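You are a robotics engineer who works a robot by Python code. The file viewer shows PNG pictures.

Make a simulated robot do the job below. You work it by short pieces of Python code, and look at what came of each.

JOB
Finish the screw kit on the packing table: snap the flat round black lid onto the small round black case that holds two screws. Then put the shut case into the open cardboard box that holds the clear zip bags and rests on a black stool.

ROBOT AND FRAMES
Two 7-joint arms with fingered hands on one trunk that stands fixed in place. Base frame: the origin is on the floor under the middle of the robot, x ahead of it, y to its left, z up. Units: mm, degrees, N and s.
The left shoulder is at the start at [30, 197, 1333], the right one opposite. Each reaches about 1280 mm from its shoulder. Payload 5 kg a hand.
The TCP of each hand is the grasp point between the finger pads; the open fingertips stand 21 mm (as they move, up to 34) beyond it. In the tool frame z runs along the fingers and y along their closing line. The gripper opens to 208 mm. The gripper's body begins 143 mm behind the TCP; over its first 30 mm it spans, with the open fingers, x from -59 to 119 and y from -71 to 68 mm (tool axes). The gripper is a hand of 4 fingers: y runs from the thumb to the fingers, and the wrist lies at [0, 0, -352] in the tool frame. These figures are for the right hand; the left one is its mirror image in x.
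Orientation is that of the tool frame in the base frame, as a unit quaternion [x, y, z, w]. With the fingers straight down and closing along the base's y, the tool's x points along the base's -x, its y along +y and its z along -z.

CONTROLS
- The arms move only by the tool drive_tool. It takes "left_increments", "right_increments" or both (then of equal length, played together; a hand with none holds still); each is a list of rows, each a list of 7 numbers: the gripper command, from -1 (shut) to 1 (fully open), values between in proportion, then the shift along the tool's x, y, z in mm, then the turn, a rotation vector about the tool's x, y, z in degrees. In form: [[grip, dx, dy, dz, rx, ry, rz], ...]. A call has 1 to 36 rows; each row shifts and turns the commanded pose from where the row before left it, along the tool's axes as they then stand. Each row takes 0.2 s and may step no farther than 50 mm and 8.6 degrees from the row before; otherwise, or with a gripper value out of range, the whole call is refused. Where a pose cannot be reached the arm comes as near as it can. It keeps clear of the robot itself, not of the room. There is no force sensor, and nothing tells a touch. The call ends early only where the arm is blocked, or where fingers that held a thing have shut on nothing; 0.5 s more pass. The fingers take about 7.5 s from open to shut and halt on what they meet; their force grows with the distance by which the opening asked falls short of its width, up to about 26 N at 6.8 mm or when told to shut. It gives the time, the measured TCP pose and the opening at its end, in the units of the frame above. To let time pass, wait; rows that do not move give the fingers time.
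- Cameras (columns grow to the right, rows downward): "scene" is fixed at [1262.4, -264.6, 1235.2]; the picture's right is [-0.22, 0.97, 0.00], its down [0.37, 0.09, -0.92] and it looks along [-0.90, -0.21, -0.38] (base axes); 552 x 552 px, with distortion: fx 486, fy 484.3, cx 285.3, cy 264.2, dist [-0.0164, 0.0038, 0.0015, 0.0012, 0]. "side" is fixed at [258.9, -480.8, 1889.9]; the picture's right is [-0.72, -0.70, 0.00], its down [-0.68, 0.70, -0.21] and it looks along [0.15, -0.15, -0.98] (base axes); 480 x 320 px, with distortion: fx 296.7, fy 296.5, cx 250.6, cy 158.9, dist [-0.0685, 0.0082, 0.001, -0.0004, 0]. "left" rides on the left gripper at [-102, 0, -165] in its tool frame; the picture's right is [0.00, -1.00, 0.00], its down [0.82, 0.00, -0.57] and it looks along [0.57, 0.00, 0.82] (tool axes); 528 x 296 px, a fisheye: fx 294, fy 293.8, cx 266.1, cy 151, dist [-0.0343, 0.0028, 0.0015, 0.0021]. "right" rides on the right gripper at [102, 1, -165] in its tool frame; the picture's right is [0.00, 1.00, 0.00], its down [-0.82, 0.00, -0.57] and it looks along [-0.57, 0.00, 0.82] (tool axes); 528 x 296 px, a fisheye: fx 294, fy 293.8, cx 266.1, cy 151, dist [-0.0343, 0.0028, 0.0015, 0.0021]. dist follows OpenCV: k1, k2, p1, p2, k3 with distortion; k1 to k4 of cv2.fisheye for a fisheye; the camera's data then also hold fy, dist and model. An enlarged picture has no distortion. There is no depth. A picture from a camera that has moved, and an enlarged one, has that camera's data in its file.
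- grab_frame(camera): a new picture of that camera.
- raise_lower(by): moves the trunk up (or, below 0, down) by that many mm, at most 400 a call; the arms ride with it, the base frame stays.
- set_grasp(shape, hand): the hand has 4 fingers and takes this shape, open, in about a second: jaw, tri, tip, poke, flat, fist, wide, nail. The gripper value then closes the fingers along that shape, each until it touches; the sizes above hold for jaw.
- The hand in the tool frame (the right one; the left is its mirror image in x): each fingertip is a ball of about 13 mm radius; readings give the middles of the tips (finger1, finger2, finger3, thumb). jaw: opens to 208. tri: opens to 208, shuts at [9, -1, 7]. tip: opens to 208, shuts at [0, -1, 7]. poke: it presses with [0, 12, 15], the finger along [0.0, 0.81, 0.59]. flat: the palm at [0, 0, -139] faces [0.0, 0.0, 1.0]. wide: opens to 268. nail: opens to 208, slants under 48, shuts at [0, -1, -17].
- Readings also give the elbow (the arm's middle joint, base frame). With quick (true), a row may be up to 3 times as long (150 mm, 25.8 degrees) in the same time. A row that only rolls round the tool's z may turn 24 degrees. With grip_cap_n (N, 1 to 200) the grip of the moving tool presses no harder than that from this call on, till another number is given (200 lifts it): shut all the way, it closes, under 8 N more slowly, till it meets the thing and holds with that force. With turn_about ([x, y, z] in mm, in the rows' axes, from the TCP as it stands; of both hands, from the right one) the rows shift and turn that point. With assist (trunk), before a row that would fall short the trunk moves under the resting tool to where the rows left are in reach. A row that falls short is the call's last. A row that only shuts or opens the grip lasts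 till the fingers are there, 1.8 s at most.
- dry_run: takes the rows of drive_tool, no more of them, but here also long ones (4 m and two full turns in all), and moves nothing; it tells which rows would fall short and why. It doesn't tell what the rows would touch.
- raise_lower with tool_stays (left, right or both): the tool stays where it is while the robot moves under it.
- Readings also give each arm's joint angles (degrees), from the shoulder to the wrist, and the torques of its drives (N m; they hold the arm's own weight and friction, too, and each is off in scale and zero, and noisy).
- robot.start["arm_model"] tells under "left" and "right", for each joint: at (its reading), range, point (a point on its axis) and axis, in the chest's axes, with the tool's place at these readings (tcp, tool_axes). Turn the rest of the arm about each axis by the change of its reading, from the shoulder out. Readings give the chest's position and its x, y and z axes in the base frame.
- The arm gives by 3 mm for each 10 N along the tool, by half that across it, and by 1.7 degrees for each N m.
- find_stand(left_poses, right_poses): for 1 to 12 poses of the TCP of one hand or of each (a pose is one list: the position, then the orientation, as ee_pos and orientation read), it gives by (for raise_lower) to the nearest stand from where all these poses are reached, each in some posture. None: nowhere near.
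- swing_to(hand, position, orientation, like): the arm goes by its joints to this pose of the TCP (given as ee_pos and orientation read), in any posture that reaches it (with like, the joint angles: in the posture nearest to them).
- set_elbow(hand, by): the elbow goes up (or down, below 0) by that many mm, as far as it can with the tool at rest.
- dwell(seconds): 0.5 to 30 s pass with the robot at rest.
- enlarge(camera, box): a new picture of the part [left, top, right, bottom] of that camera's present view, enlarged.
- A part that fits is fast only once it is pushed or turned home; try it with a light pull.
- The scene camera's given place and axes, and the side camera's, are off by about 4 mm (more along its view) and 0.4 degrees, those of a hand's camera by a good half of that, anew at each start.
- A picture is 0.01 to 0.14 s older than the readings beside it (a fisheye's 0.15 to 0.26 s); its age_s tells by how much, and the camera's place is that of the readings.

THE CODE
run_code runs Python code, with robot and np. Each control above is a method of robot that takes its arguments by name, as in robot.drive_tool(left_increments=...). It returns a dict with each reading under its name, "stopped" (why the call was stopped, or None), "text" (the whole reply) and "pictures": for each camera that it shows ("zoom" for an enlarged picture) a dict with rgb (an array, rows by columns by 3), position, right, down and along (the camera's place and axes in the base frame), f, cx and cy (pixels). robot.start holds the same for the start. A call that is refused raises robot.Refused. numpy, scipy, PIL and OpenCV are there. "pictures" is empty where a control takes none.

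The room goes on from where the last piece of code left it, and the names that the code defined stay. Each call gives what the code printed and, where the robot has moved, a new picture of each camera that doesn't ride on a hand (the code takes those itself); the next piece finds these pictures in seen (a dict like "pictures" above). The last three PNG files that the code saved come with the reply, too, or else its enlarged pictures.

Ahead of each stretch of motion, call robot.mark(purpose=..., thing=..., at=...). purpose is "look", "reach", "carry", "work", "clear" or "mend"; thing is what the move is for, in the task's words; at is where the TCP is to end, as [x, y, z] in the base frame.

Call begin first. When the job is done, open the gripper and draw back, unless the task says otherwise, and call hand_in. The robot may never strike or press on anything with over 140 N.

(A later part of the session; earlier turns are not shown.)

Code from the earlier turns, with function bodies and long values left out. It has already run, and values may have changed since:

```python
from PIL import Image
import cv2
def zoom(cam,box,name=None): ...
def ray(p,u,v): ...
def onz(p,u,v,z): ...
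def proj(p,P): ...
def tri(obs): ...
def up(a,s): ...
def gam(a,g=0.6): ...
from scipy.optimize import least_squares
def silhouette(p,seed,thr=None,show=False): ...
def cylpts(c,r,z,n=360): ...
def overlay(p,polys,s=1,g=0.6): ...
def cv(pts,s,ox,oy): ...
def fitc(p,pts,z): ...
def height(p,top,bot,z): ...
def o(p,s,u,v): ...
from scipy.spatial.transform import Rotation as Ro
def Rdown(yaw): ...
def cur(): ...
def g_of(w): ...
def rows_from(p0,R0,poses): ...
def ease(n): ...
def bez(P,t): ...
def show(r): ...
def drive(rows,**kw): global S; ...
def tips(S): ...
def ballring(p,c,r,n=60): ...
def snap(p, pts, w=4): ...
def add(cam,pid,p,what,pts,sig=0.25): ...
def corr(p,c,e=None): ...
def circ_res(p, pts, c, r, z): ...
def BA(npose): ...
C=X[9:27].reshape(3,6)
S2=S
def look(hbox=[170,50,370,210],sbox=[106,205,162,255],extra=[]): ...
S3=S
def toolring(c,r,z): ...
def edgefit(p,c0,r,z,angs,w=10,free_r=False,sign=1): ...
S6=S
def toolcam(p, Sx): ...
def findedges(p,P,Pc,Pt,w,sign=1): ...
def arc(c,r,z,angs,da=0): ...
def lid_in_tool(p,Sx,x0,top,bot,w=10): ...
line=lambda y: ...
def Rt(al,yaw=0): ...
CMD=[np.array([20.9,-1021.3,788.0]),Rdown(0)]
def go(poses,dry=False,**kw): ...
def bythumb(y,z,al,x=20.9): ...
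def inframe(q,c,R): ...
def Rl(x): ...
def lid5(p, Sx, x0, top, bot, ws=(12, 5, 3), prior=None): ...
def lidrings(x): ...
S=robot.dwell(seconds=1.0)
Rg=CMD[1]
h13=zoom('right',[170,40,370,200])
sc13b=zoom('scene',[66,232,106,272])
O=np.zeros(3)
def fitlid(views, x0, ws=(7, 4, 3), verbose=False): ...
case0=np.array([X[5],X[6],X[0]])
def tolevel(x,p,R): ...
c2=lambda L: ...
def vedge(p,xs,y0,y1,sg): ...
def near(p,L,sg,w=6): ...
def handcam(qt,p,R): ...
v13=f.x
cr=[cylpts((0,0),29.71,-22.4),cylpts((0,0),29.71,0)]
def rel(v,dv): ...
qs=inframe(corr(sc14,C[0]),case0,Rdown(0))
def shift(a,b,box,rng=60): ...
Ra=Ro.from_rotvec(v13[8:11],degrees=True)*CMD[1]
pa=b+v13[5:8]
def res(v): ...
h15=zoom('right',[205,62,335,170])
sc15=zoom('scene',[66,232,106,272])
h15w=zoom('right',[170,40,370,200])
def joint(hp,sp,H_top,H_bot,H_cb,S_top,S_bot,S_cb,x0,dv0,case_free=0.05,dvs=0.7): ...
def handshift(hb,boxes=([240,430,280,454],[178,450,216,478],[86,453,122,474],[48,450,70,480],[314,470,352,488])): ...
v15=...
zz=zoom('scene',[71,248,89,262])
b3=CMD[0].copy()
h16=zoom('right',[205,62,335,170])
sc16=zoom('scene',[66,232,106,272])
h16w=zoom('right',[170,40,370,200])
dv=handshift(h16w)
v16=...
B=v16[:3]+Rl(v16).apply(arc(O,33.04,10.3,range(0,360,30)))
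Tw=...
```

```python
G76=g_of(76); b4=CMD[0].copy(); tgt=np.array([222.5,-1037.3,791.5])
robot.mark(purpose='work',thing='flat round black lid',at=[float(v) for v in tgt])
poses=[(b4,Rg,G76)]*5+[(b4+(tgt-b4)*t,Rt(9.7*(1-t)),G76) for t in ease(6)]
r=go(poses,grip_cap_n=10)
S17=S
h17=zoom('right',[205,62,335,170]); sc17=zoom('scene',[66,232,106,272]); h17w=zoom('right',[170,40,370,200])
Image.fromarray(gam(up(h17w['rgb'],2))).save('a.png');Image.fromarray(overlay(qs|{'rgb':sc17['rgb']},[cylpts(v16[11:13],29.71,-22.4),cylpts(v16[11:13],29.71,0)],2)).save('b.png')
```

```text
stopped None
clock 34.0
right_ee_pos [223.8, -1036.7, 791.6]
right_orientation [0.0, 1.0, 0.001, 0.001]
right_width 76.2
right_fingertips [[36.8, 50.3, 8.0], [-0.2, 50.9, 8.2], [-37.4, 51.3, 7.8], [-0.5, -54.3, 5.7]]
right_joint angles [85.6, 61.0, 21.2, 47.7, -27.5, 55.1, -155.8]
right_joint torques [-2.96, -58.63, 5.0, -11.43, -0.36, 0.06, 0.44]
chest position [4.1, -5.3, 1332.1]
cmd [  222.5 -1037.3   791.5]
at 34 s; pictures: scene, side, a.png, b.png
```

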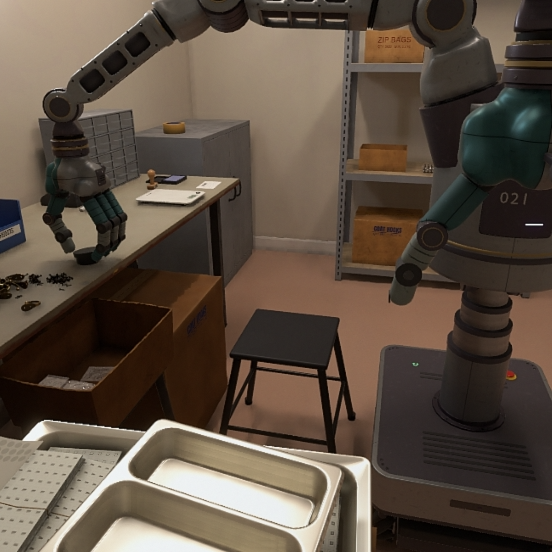

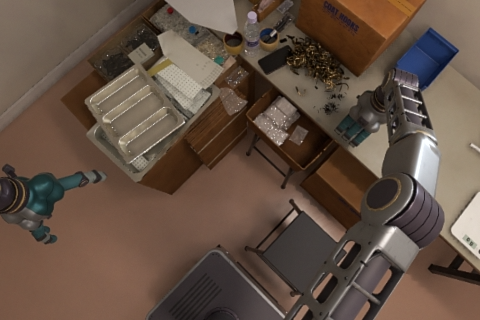

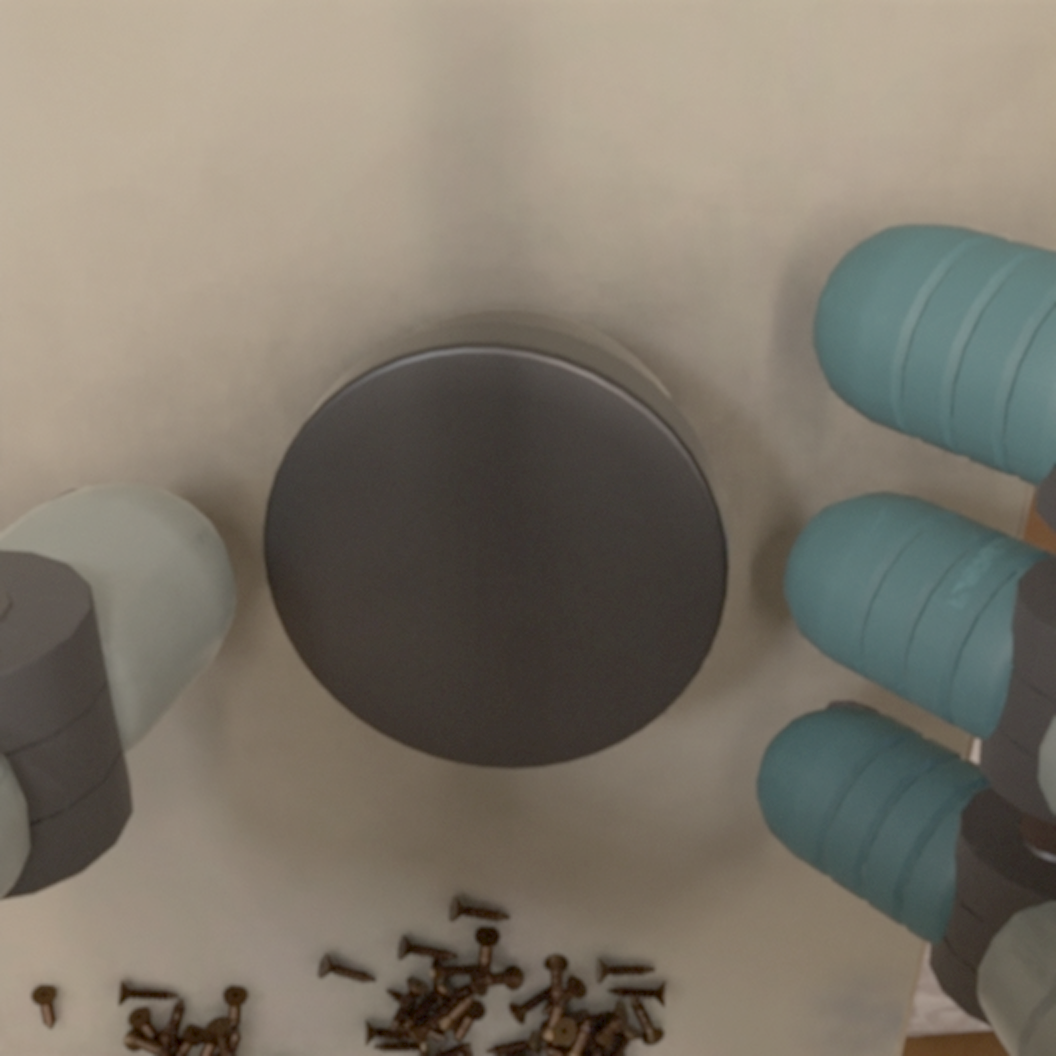

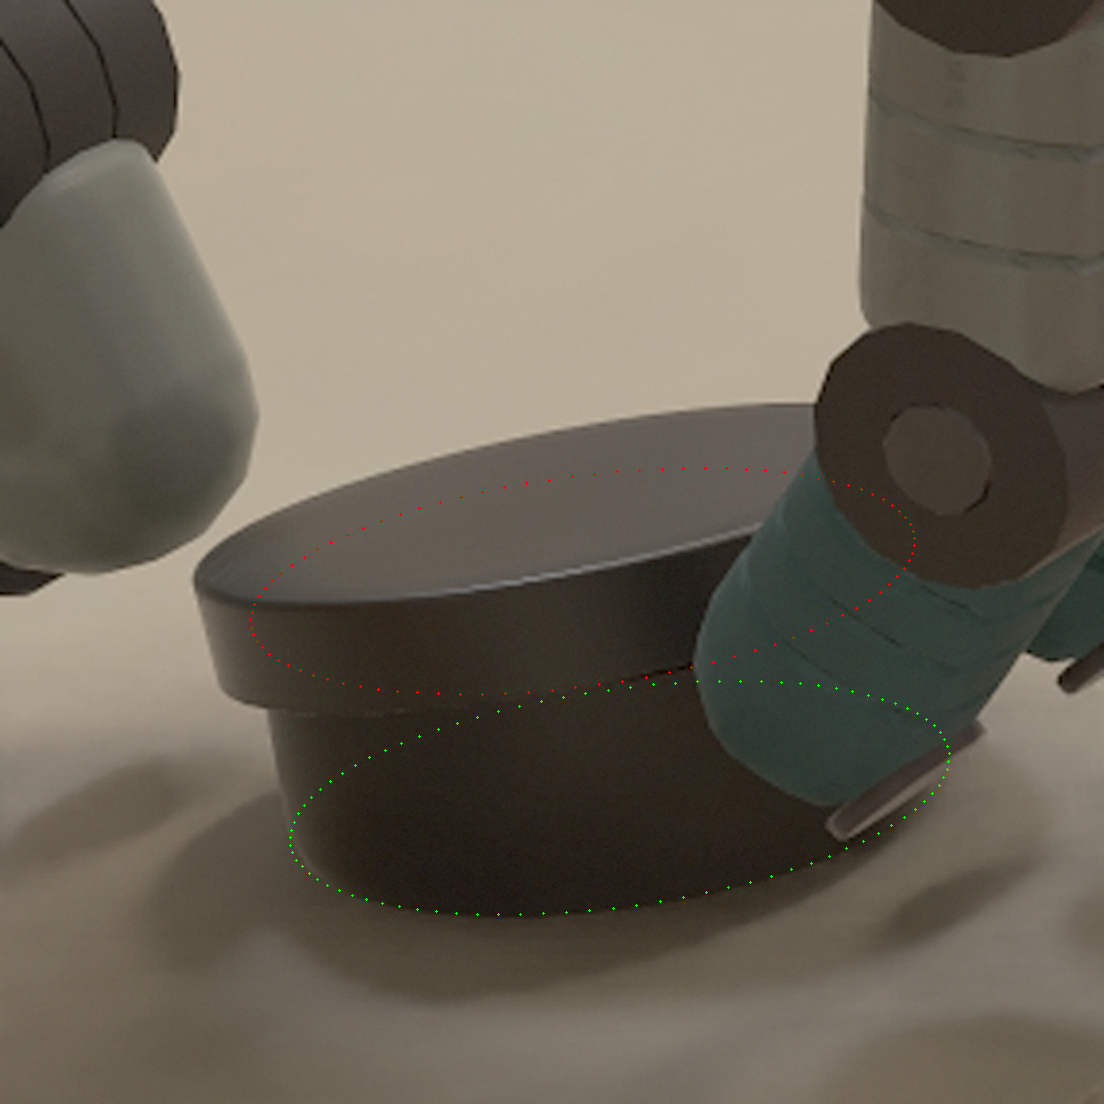

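```python
h17w=zoom('right',[170,40,370,200]); sc17=zoom('scene',[66,232,106,272])
x17,e_=lid5(h17w,S17,[1,-1.5,10.5,-6,-3],list(range(100,290,4)),range(0,50,4),ws=(8,4,3)); print(x17,e_)
ql=inframe(toolcam(h17w,S17),x17[:3],Rl(x17)); an=list(range(100,300,6))
Ht=np.vstack([findedges(ql,arc(O,33.04,0,an),O,arc(O,33.04,0,an,.2),4),c2([(480,342)])])
St=np.vstack([near(sc17,[(260,519),(330,489),(420,461),(520,438),(620,420),(720,408),(800,405)],-1,8),c2([(193,580),(280,606),(400,602),(550,579),(700,542)])])
Sb=np.vstack([near(sc17,[(245,704)],1,8),c2([(350,715),(480,704),(650,673)])])
Sc=np.vstack([near(sc17,[(370,897),(440,911),(520,915),(620,908),(720,891),(800,870)],1,8),c2([(291,820)])])
v17=joint(h17w,sc17,Ht,[],c2([(500,311),(580,324),(650,372)]),St,Sb,Sc,[-0.5,0.5,-29,-6,-3],np.array([1,0,0.]),case_free=3,dvs=2)
def report(v):
    B=v[:3]+Rl(v).apply(arc(O,33.04,10.3,range(0,360,30)))
    print('bottom centre rel case',(v[:3]+Rl(v).apply([0,0,10.3]))-np.r_[v[11:13],0])
    print([(a,float(np.hypot(*(p[:2]-v[11:13])).round(1)),float((-p[2]-22.4).round(1))) for a,p in zip(range(0,360,30),B)])
    Tw=CMD[0]+v[5:8]+(Ro.from_rotvec(v[8:11],degrees=True)*CMD[1]).apply(np.array(S['right_fingertips']))-case0-Rdown(0).apply(np.r_[v[11:13],0]); print(Tw,np.hypot(Tw[:,0],Tw[:,1]))
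report(v17)
sd17=zoom('side',[336,115,372,139]); lz=zoom('left',[506,220,528,242])
Image.fromarray(gam(np.hstack([cv2.resize(sd17['rgb'],(792,528)),cv2.resize(lz['rgb'],(528,528))]))).save('c.png')
```

```text
[ 0.54 -2.23 10.58 -7.37 -3.46] 0.025645969985582343
[ -0.31   0.02 -29.62  -7.38  -3.33   0.89   0.08  -0.25   0.     0.51
  -0.01  -1.83   2.29] 6.269126350305881
bottom centre rel case [  0.93  -0.94 -19.42]
[(0, 33.9, -4.9), (30, 33.4, -2.5), (60, 32.6, -0.3), (90, 31.8, 1.3), (120, 31.4, 1.7), (150, 31.6, 0.8), (180, 32.1, -1.1), (210, 32.7, -3.4), (240, 33.3, -5.7), (270, 33.7, -7.2), (300, 34.0, -7.6), (330, 34.1, -6.8)]
[[-37.47  50.24  32.36]
 [ -0.47  50.83  31.83]
 [ 36.73  51.23  31.9 ]
 [ -0.17 -54.37  34.32]] [62.67 50.84 63.04 54.37]
at 34 s; pictures: a.png, b.png, c.png
```

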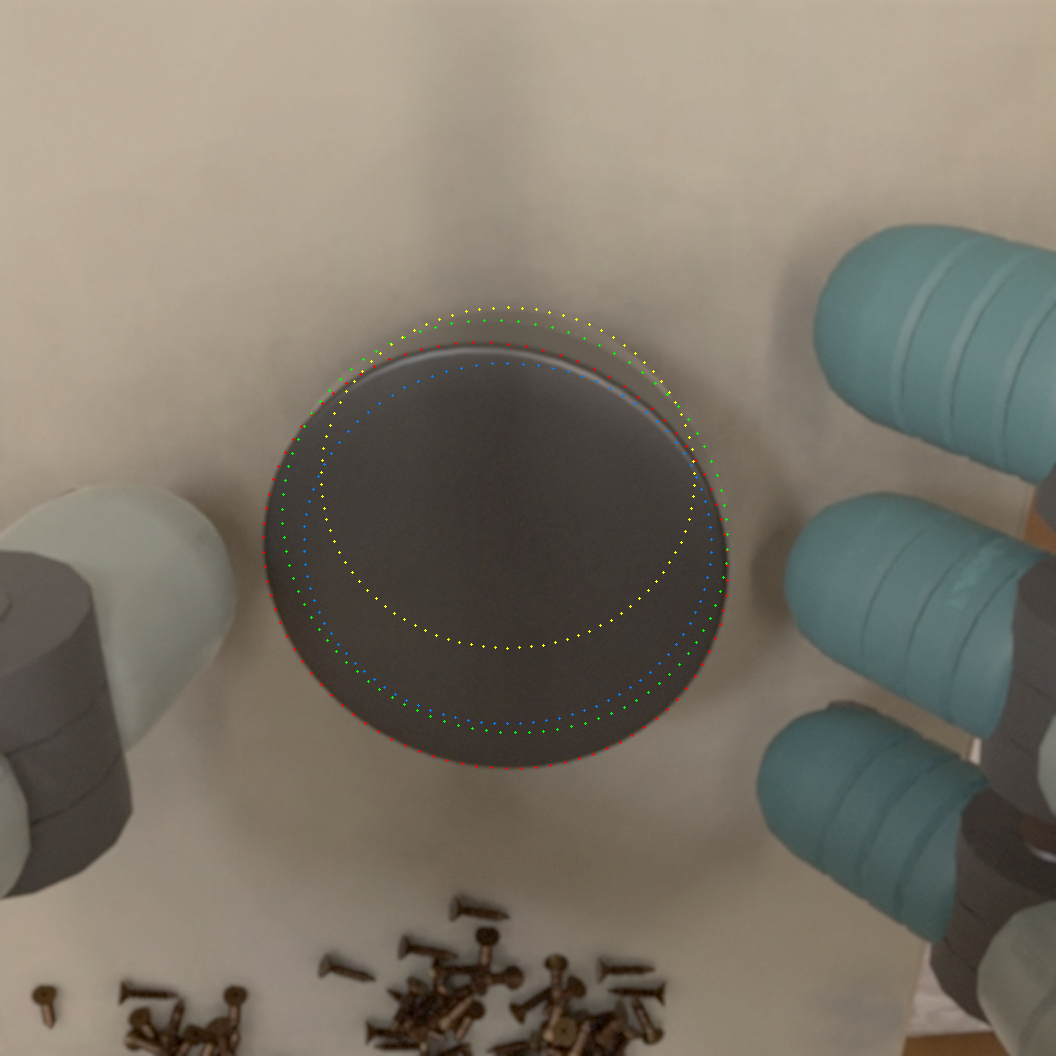

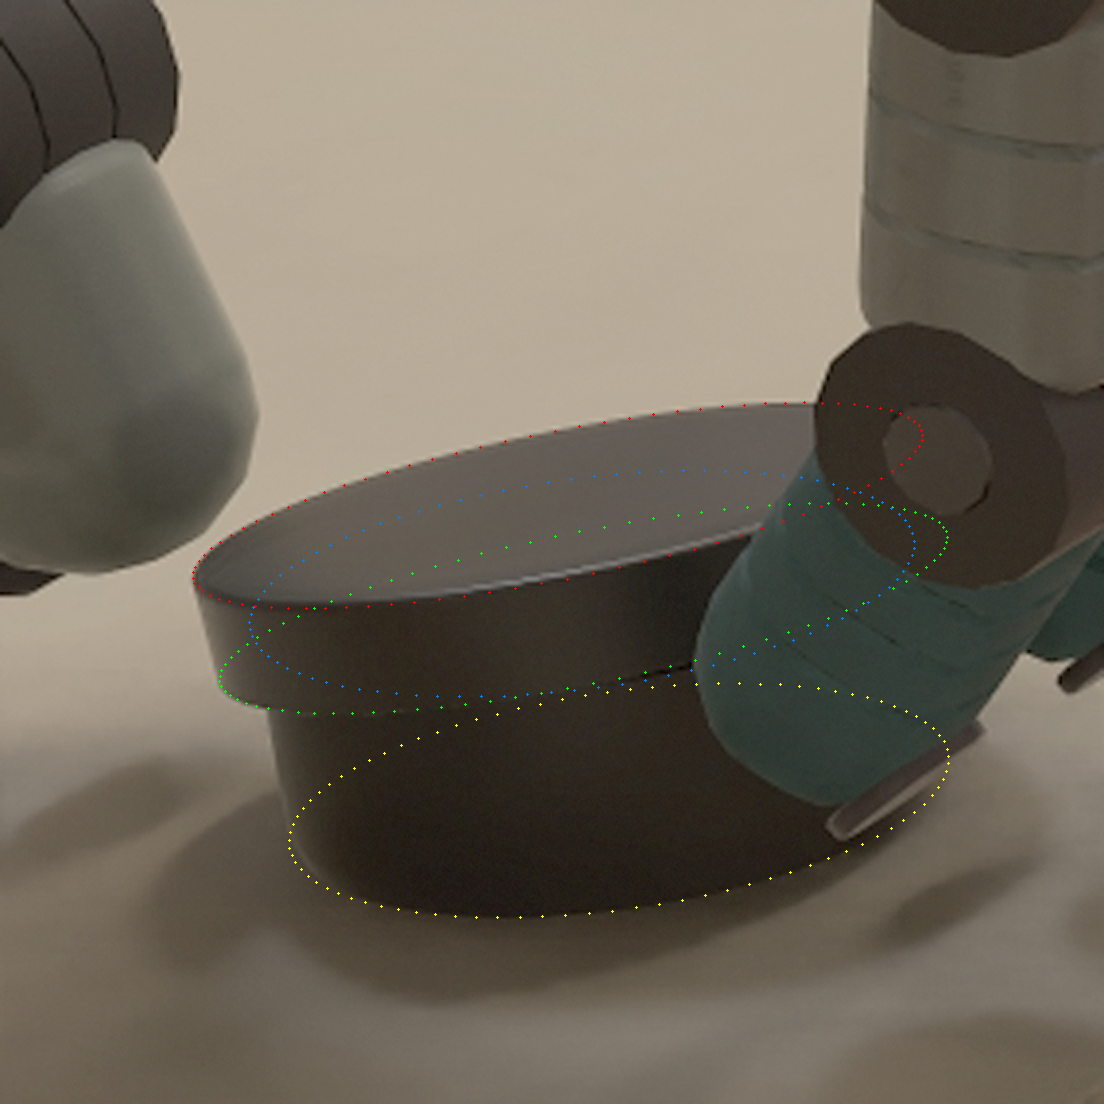

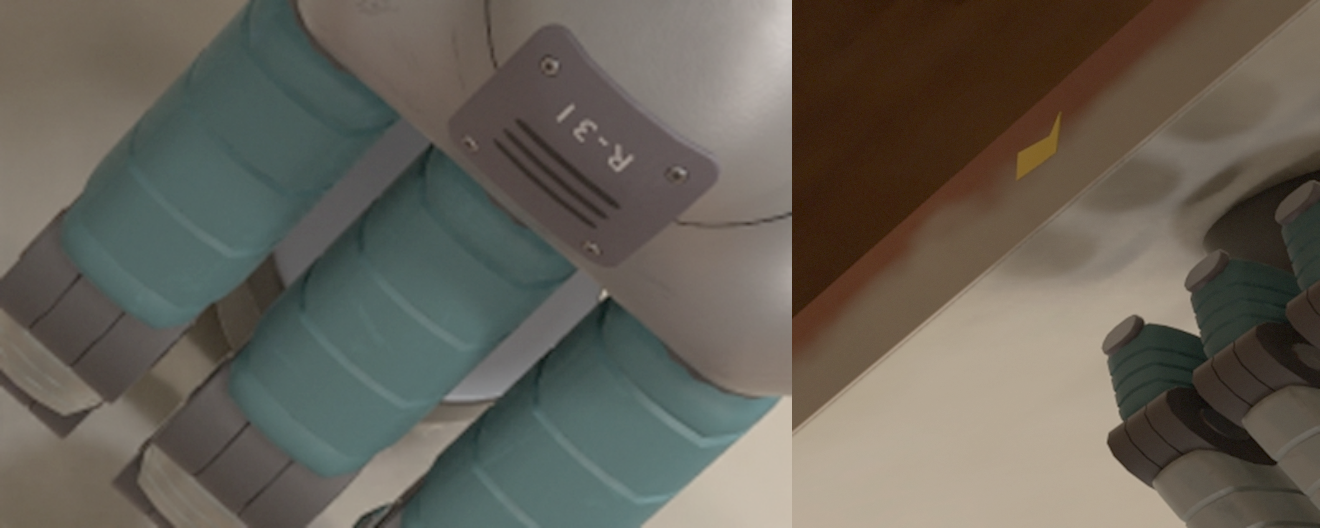

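```python
b5=CMD[0].copy(); tgt=b5+[0.0,4.0,-3.0]; G56=g_of(56)
robot.mark(purpose='work',thing='flat round black lid',at=[float(v) for v in tgt])
poses=[(b5+(tgt-b5)*t,Rt(-1*t),g_of(69)) for t in (0.5,1)]+[(tgt,Rt(-1),g_of(69))]*2
r=go(poses,grip_cap_n=4)
S18=S
sc18=zoom('scene',[66,232,106,272]); h18=zoom('right',[170,40,370,200])
Image.fromarray(gam(up(h18['rgb'],2))).save('a.png');Image.fromarray(overlay(qs|{'rgb':sc18['rgb']},[cylpts(v17[11:13],29.71,-22.4),cylpts(v17[11:13],29.71,0)]+lidrings(v17),2)).save('b.png')
```

```text
stopped None
clock 35.1
right_ee_pos [224.5, -1033.6, 787.8]
right_orientation [0.0, 1.0, 0.005, 0.0]
right_width 69.0
right_fingertips [[37.1, 46.9, 8.0], [0.0, 47.5, 8.1], [-37.0, 47.7, 7.4], [0.4, -48.1, 4.8]]
right_joint angles [85.4, 61.4, 21.2, 47.3, -27.4, 55.7, -155.9]
right_joint torques [-3.41, -58.67, 4.56, -12.48, -0.42, 0.43, 0.44]
chest position [4.2, -5.5, 1332.1]
cmd [  222.5 -1033.3   788.5]
at 35 s; pictures: scene, side, a.png, b.png
```

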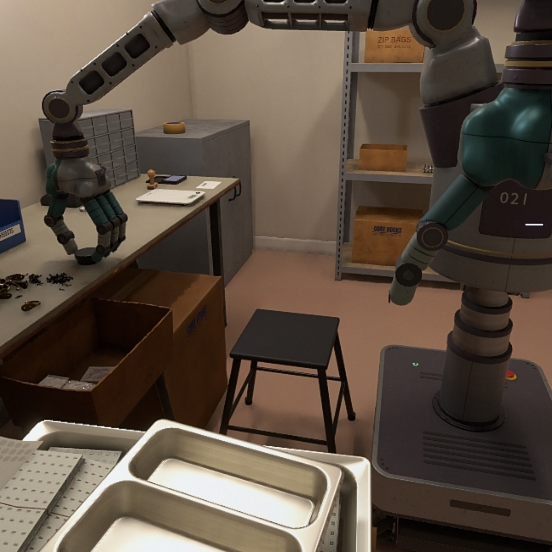

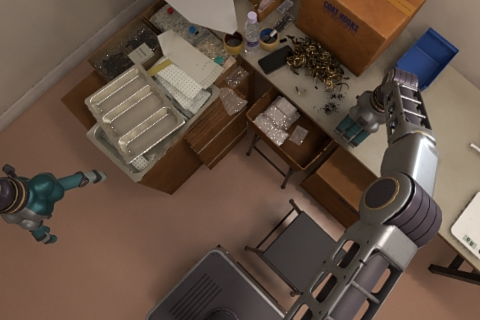

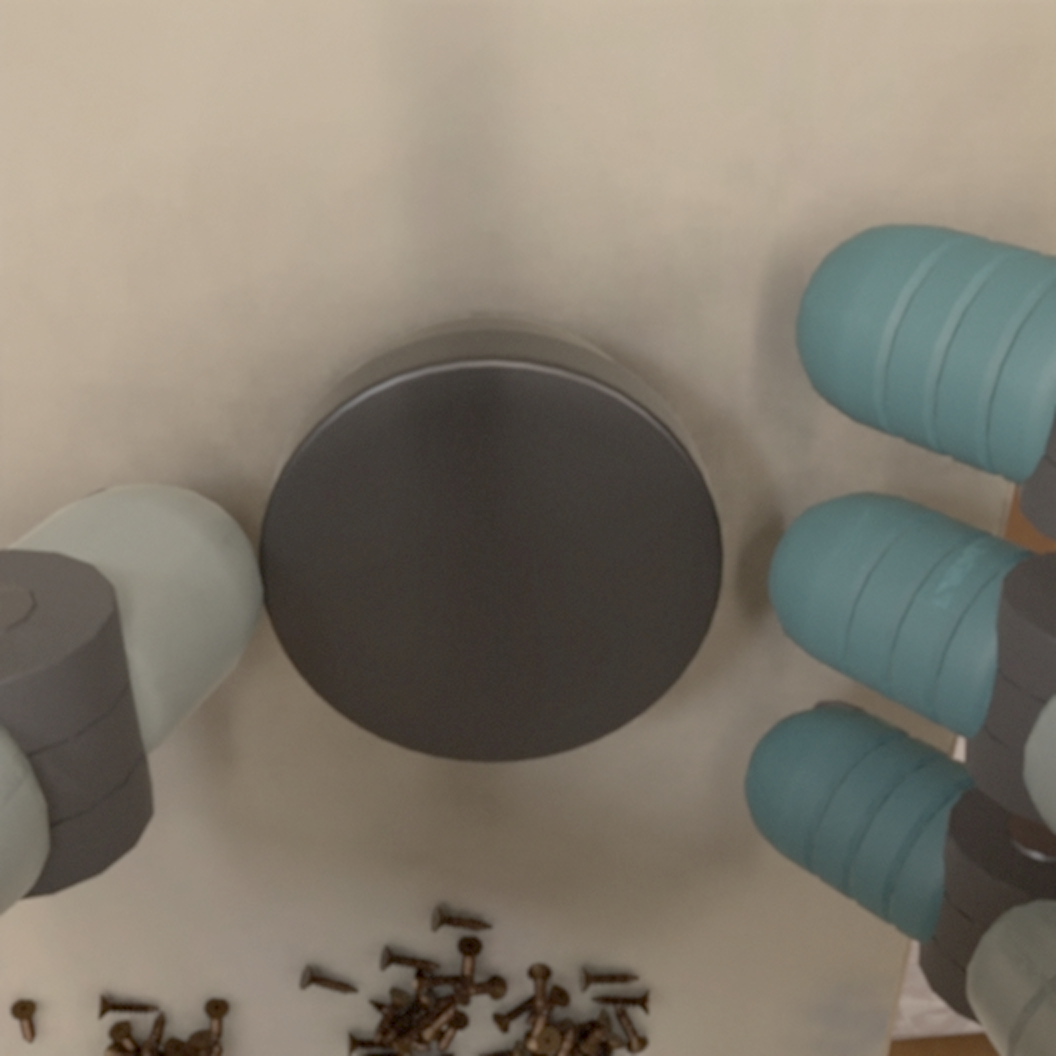

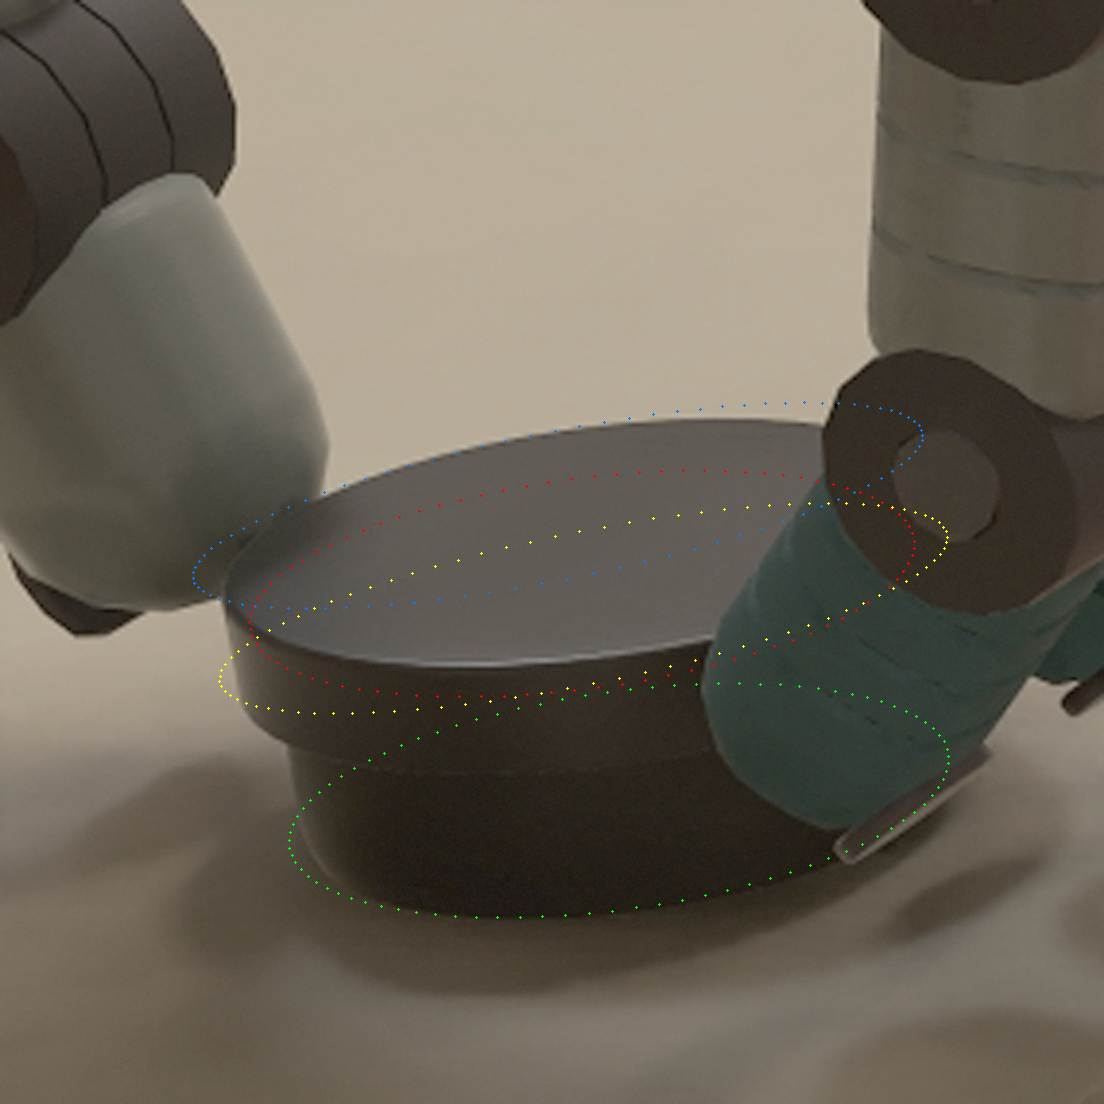

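```python
sc18=zoom('scene',[66,232,106,272]); h18=zoom('right',[170,40,370,200])
def autojoint(hp,sp,v0,xt0,dv0,topang=list(range(150,250,5))+list(range(285,305,5))+list(range(65,85,5)),far=range(-72,20,6),cb=range(140,215,6),w=6):
    xt,e_=lid5(hp,S,xt0,topang,range(-20,21,4),ws=(8,4,3)); print('lid in tool',xt,e_)
    ql=inframe(toolcam(hp,S),xt[:3],Rl(xt))
    Ht=findedges(ql,arc(O,33.04,0,topang),O,arc(O,33.04,0,topang,.2),3)
    an=range(-20,21,5); Hb=findedges(ql,arc(O,33.04,10.3,an),O+[0,0,10.3],arc(O,33.04,10.3,an,.2),3)
    q=qs|{k:sp[k] for k in ('rgb','f','cx','cy')}; ql=inframe(q,v0[:3],Rl(v0))
    St=findedges(ql,arc(O,33.04,0,far),O,arc(O,33.04,0,far,.2),w)
    an=range(135,200,6); St2=findedges(ql,arc(O,33.04,0,an),O,arc(O,33.04,0,an,.2),w,-1)
    Sc=findedges(q,arc(v0[11:13],29.71,0,cb),np.r_[v0[11:13],0],arc(v0[11:13],29.71,0,cb,.2),w)
    v=joint(hp,sp,Ht,Hb,[],np.vstack([St,St2]),[],Sc,v0[:5],dv0,case_free=5,dvs=2); report(v); return v,xt
v0=np.r_[-1.8,3.6,-25.5,0,0,np.zeros(6),-1.8,3.4]
v18,x18=autojoint(h18,sc18,v0,[0,-3,11.5,1,0],np.array([1.3,0,0.]))
```

```text
lid in tool [-0.74 -2.24 11.27  0.53  0.61] 0.02651363523708503
[ -1.45   3.68 -26.53  -0.16   0.05   0.3   -0.41   1.04  -0.11   0.12
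  -0.02  -1.66   5.34] 26.780836281842063
bottom centre rel case [  0.23  -1.63 -16.23]
[(0, 33.3, -6.1), (30, 32.5, -6.1), (60, 31.8, -6.1), (90, 31.4, -6.1), (120, 31.5, -6.1), (150, 32.1, -6.1), (180, 32.9, -6.2), (210, 33.7, -6.2), (240, 34.4, -6.3), (270, 34.7, -6.3), (300, 34.6, -6.2), (330, 34.1, -6.2)]
[[-38.12  47.42  31.12]
 [ -1.02  48.01  30.96]
 [ 35.98  48.19  31.59]
 [ -1.45 -47.63  32.77]] [60.84 48.02 60.14 47.65]
at 35 s; pictures: a.png, b.png
```

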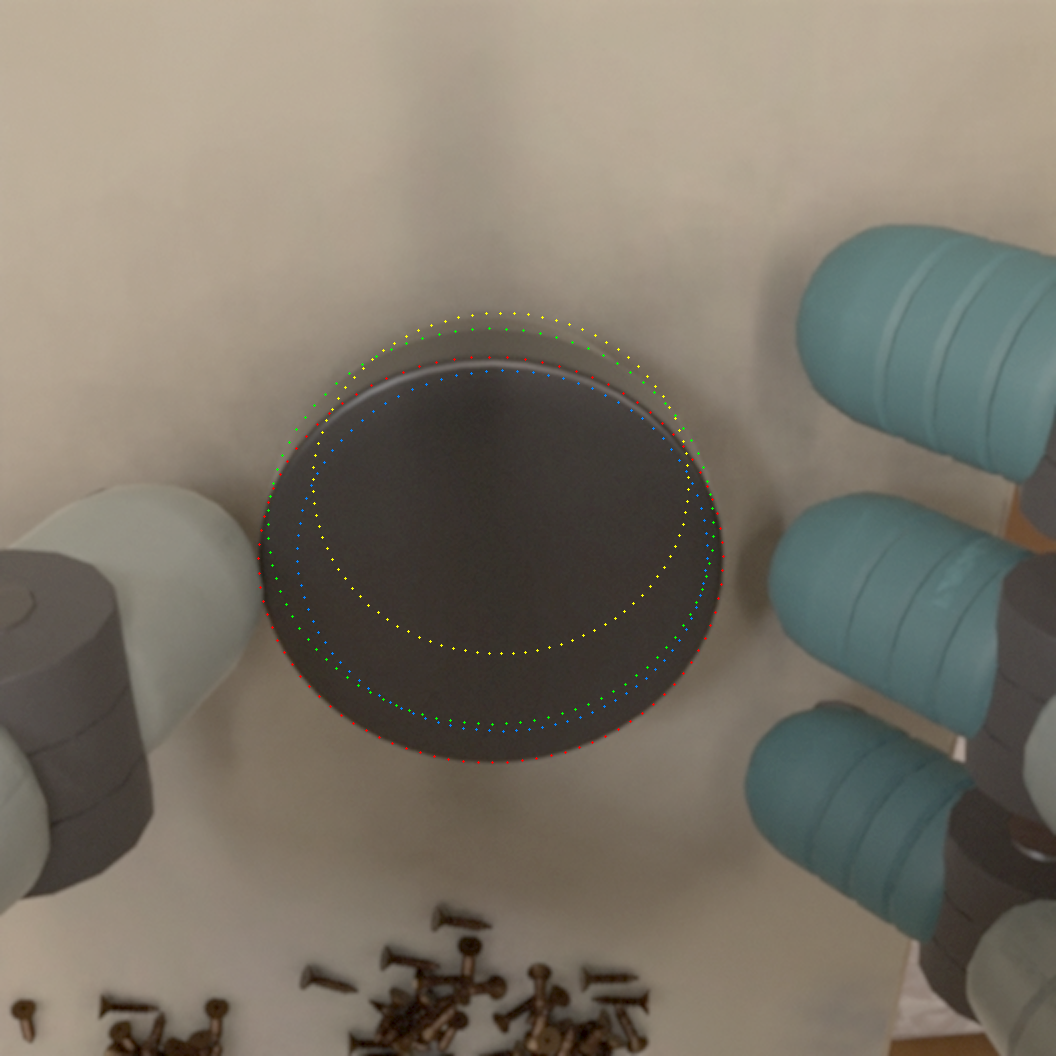

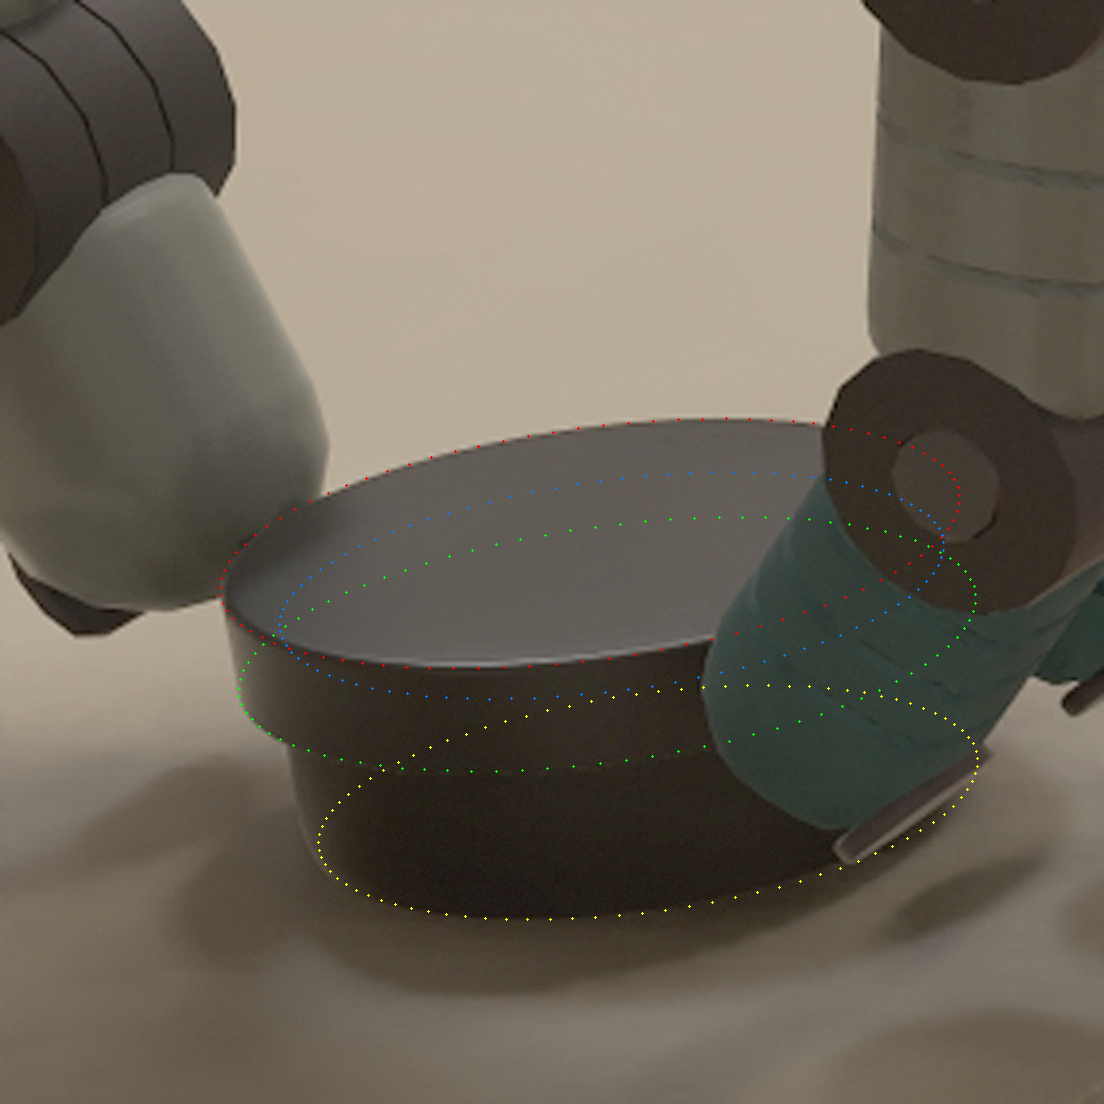

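```python
b6=CMD[0]+[0.7,-2.0,0]; Rp=Rt(-1); G52=g_of(52)
robot.mark(purpose='work',thing='flat round black lid',at=[float(v) for v in b6+[0,0,-9]])
poses=[(b6,Rp,G52)]*5+[(b6+[0,0,-d],Rp,G52) for d in (1.5,3.5,5.5,7.5,9,9)]
r=go(poses,grip_cap_n=200)
S19=S
sc19=zoom('scene',[66,232,106,272]); h19=zoom('right',[170,40,370,200])
Image.fromarray(overlay(toolcam(h19,S),lidrings(x18),2)).save('a.png');Image.fromarray(overlay(qs|{'rgb':sc19['rgb']},lidrings(v18),2)).save('b.png')
```

```text
stopped None
clock 37.4
right_ee_pos [224.6, -1035.9, 783.2]
right_orientation [0.0, 1.0, 0.008, -0.001]
right_width 54.6
right_fingertips [[37.4, 34.6, 7.3], [-0.3, 48.3, 9.5], [-36.7, 35.3, 6.6], [0.1, -40.5, 5.0]]
right_joint angles [85.1, 62.9, 21.2, 44.8, -27.3, 56.8, -156.5]
right_joint torques [-1.93, -53.93, 2.93, -10.67, -0.79, -0.55, 0.47]
chest position [4.3, -4.2, 1331.9]
cmd [  223.2 -1035.3   779.5]
at 37 s; pictures: scene, side, a.png, b.png
```

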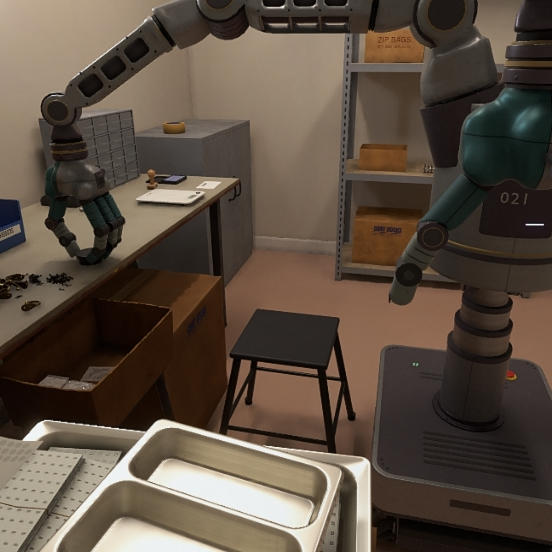

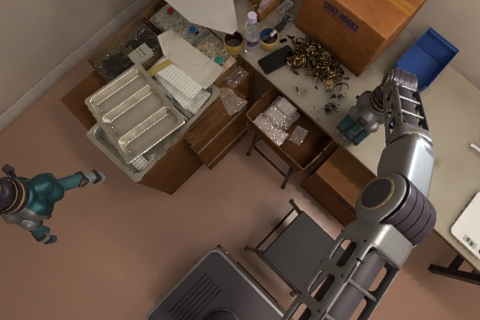

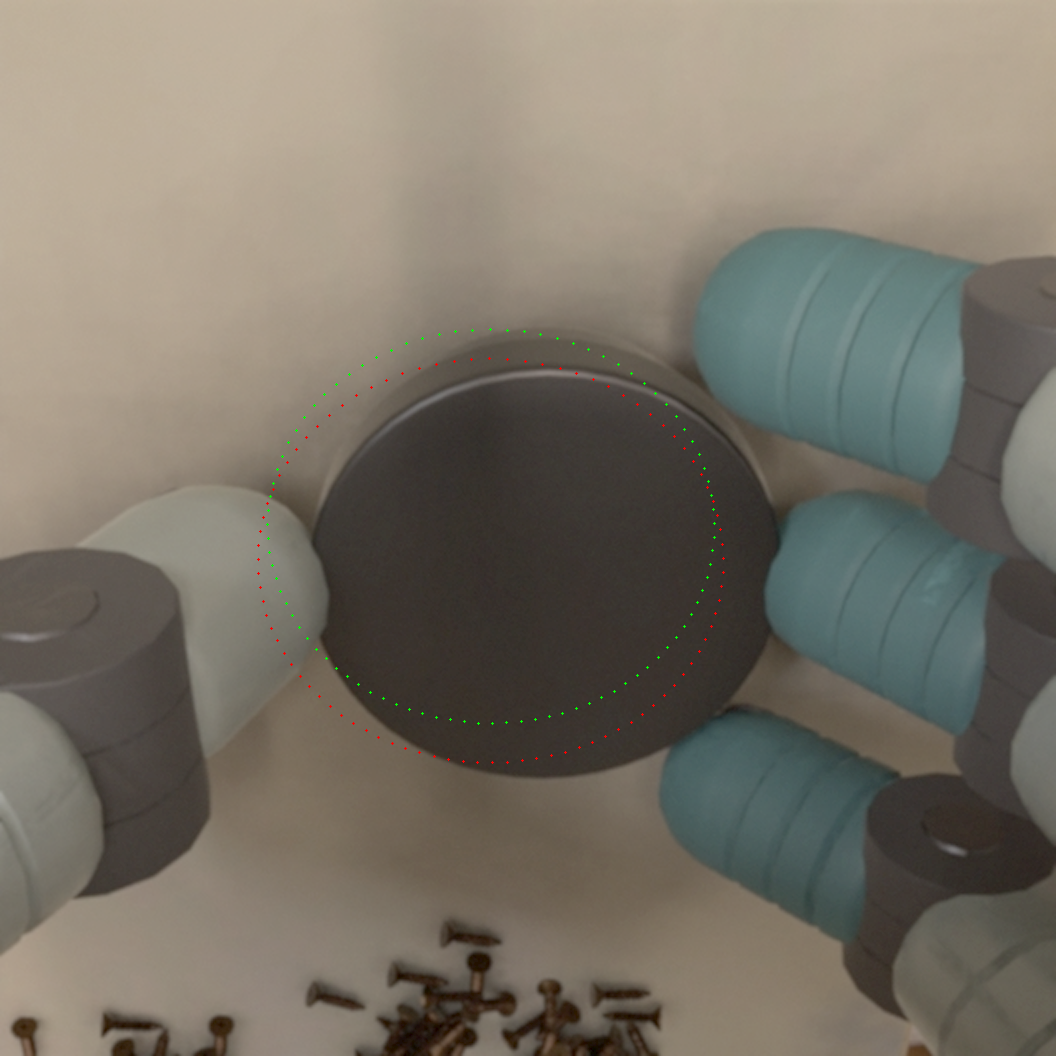

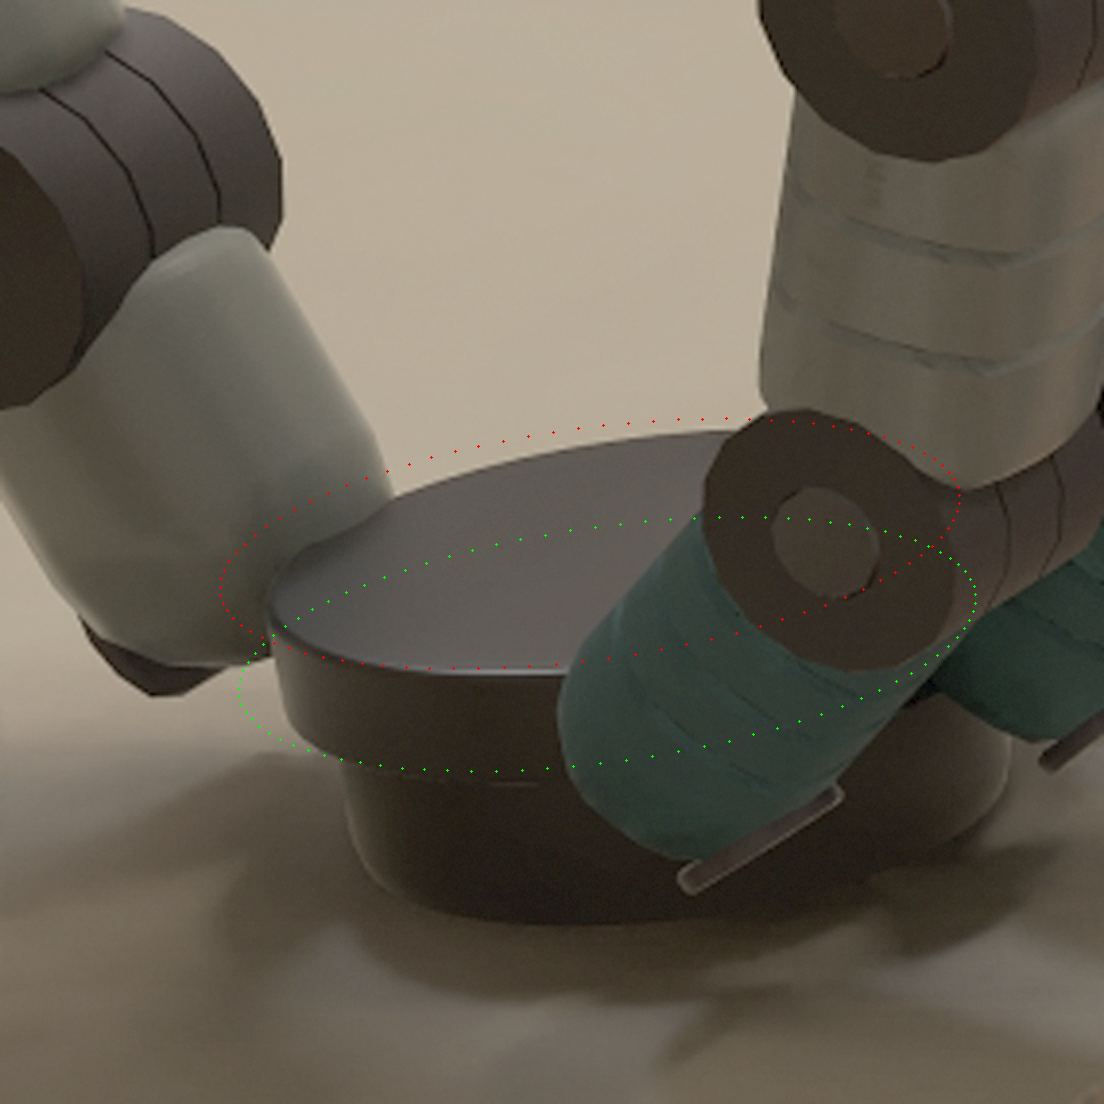

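```python
AM=robot.start['arm_model']['right']
def fk(qd):
    P=np.array(AM['point'],float); A=np.array(AM['axis'],float); t=np.array(AM['tcp'],float)
    for i in range(7):
        R=Ro.from_rotvec(A[i]/np.linalg.norm(A[i])*np.radians(qd[i]-AM['at'][i])); c=P[i].copy()
        P[i+1:]=c+R.apply(P[i+1:]-c) if i<6 else P[i+1:]; A[i+1:]=R.apply(A[i+1:]) if i<6 else A[i+1:]; t=c+R.apply(t-c)
    return P,A,t
def force(Sa,Sb):
    P,A,t=fk(Sb['right_joint angles']); J=np.cross(A,(t-P)/1000)
    ta=np.mean([s['right_joint torques'] for s in Sa],0)
    d=np.array(Sb['right_joint torques'])-ta; w=1/np.array([.8,.8,.6,.6,.15,.2,.1])
    return np.linalg.lstsq(-J*w[:,None],d*w,rcond=None)[0]
print('force on hand',force([S17,S18],S19),force([S2],S6),force([S2],S3))
sc19=zoom('scene',[66,232,106,272]); h19=zoom('right',[170,40,370,200])
v0=np.r_[-1.5,9,-26,-1.5,0,np.zeros(6),-1.5,9]
TA=list(range(150,245,5))+list(range(285,305,5))+list(range(62,80,5))+[115,120,125]
v19,x19=autojoint(h19,sc19,v0,[-0.5,5.5,8.5,-1,0],np.array([0.5,0,4.]),topang=TA,far=range(-60,10,6),cb=list(range(100,135,6))+list(range(150,225,6)))
```

```text
force on hand [0.46 2.52 7.44] [0.14 0.01 3.43] [-0.92  0.97  4.54]
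lid in tool [-0.26  5.33  6.9   0.21  0.31] 0.02583456681436182
[ -1.04   9.73 -26.21  -0.9    0.24  -0.17   0.14   4.86   0.08   0.31
  -0.02  -1.92  10.89] 37.042570107978776
bottom centre rel case [  0.93  -1.   -15.91]
[(0, 34.0, -6.4), (30, 33.4, -6.1), (60, 32.7, -6.0), (90, 32.0, -6.0), (120, 31.7, -6.1), (150, 31.7, -6.4), (180, 32.1, -6.6), (210, 32.8, -6.9), (240, 33.5, -7.0), (270, 34.1, -7.0), (300, 34.4, -6.9), (330, 34.3, -6.6)]
[[-38.48  28.13  26.69]
 [ -0.79  41.86  24.55]
 [ 35.62  28.8   27.  ]
 [ -1.2  -47.01  27.38]] [47.67 41.87 45.8  47.02]
at 37 s; pictures: a.png, b.png
```

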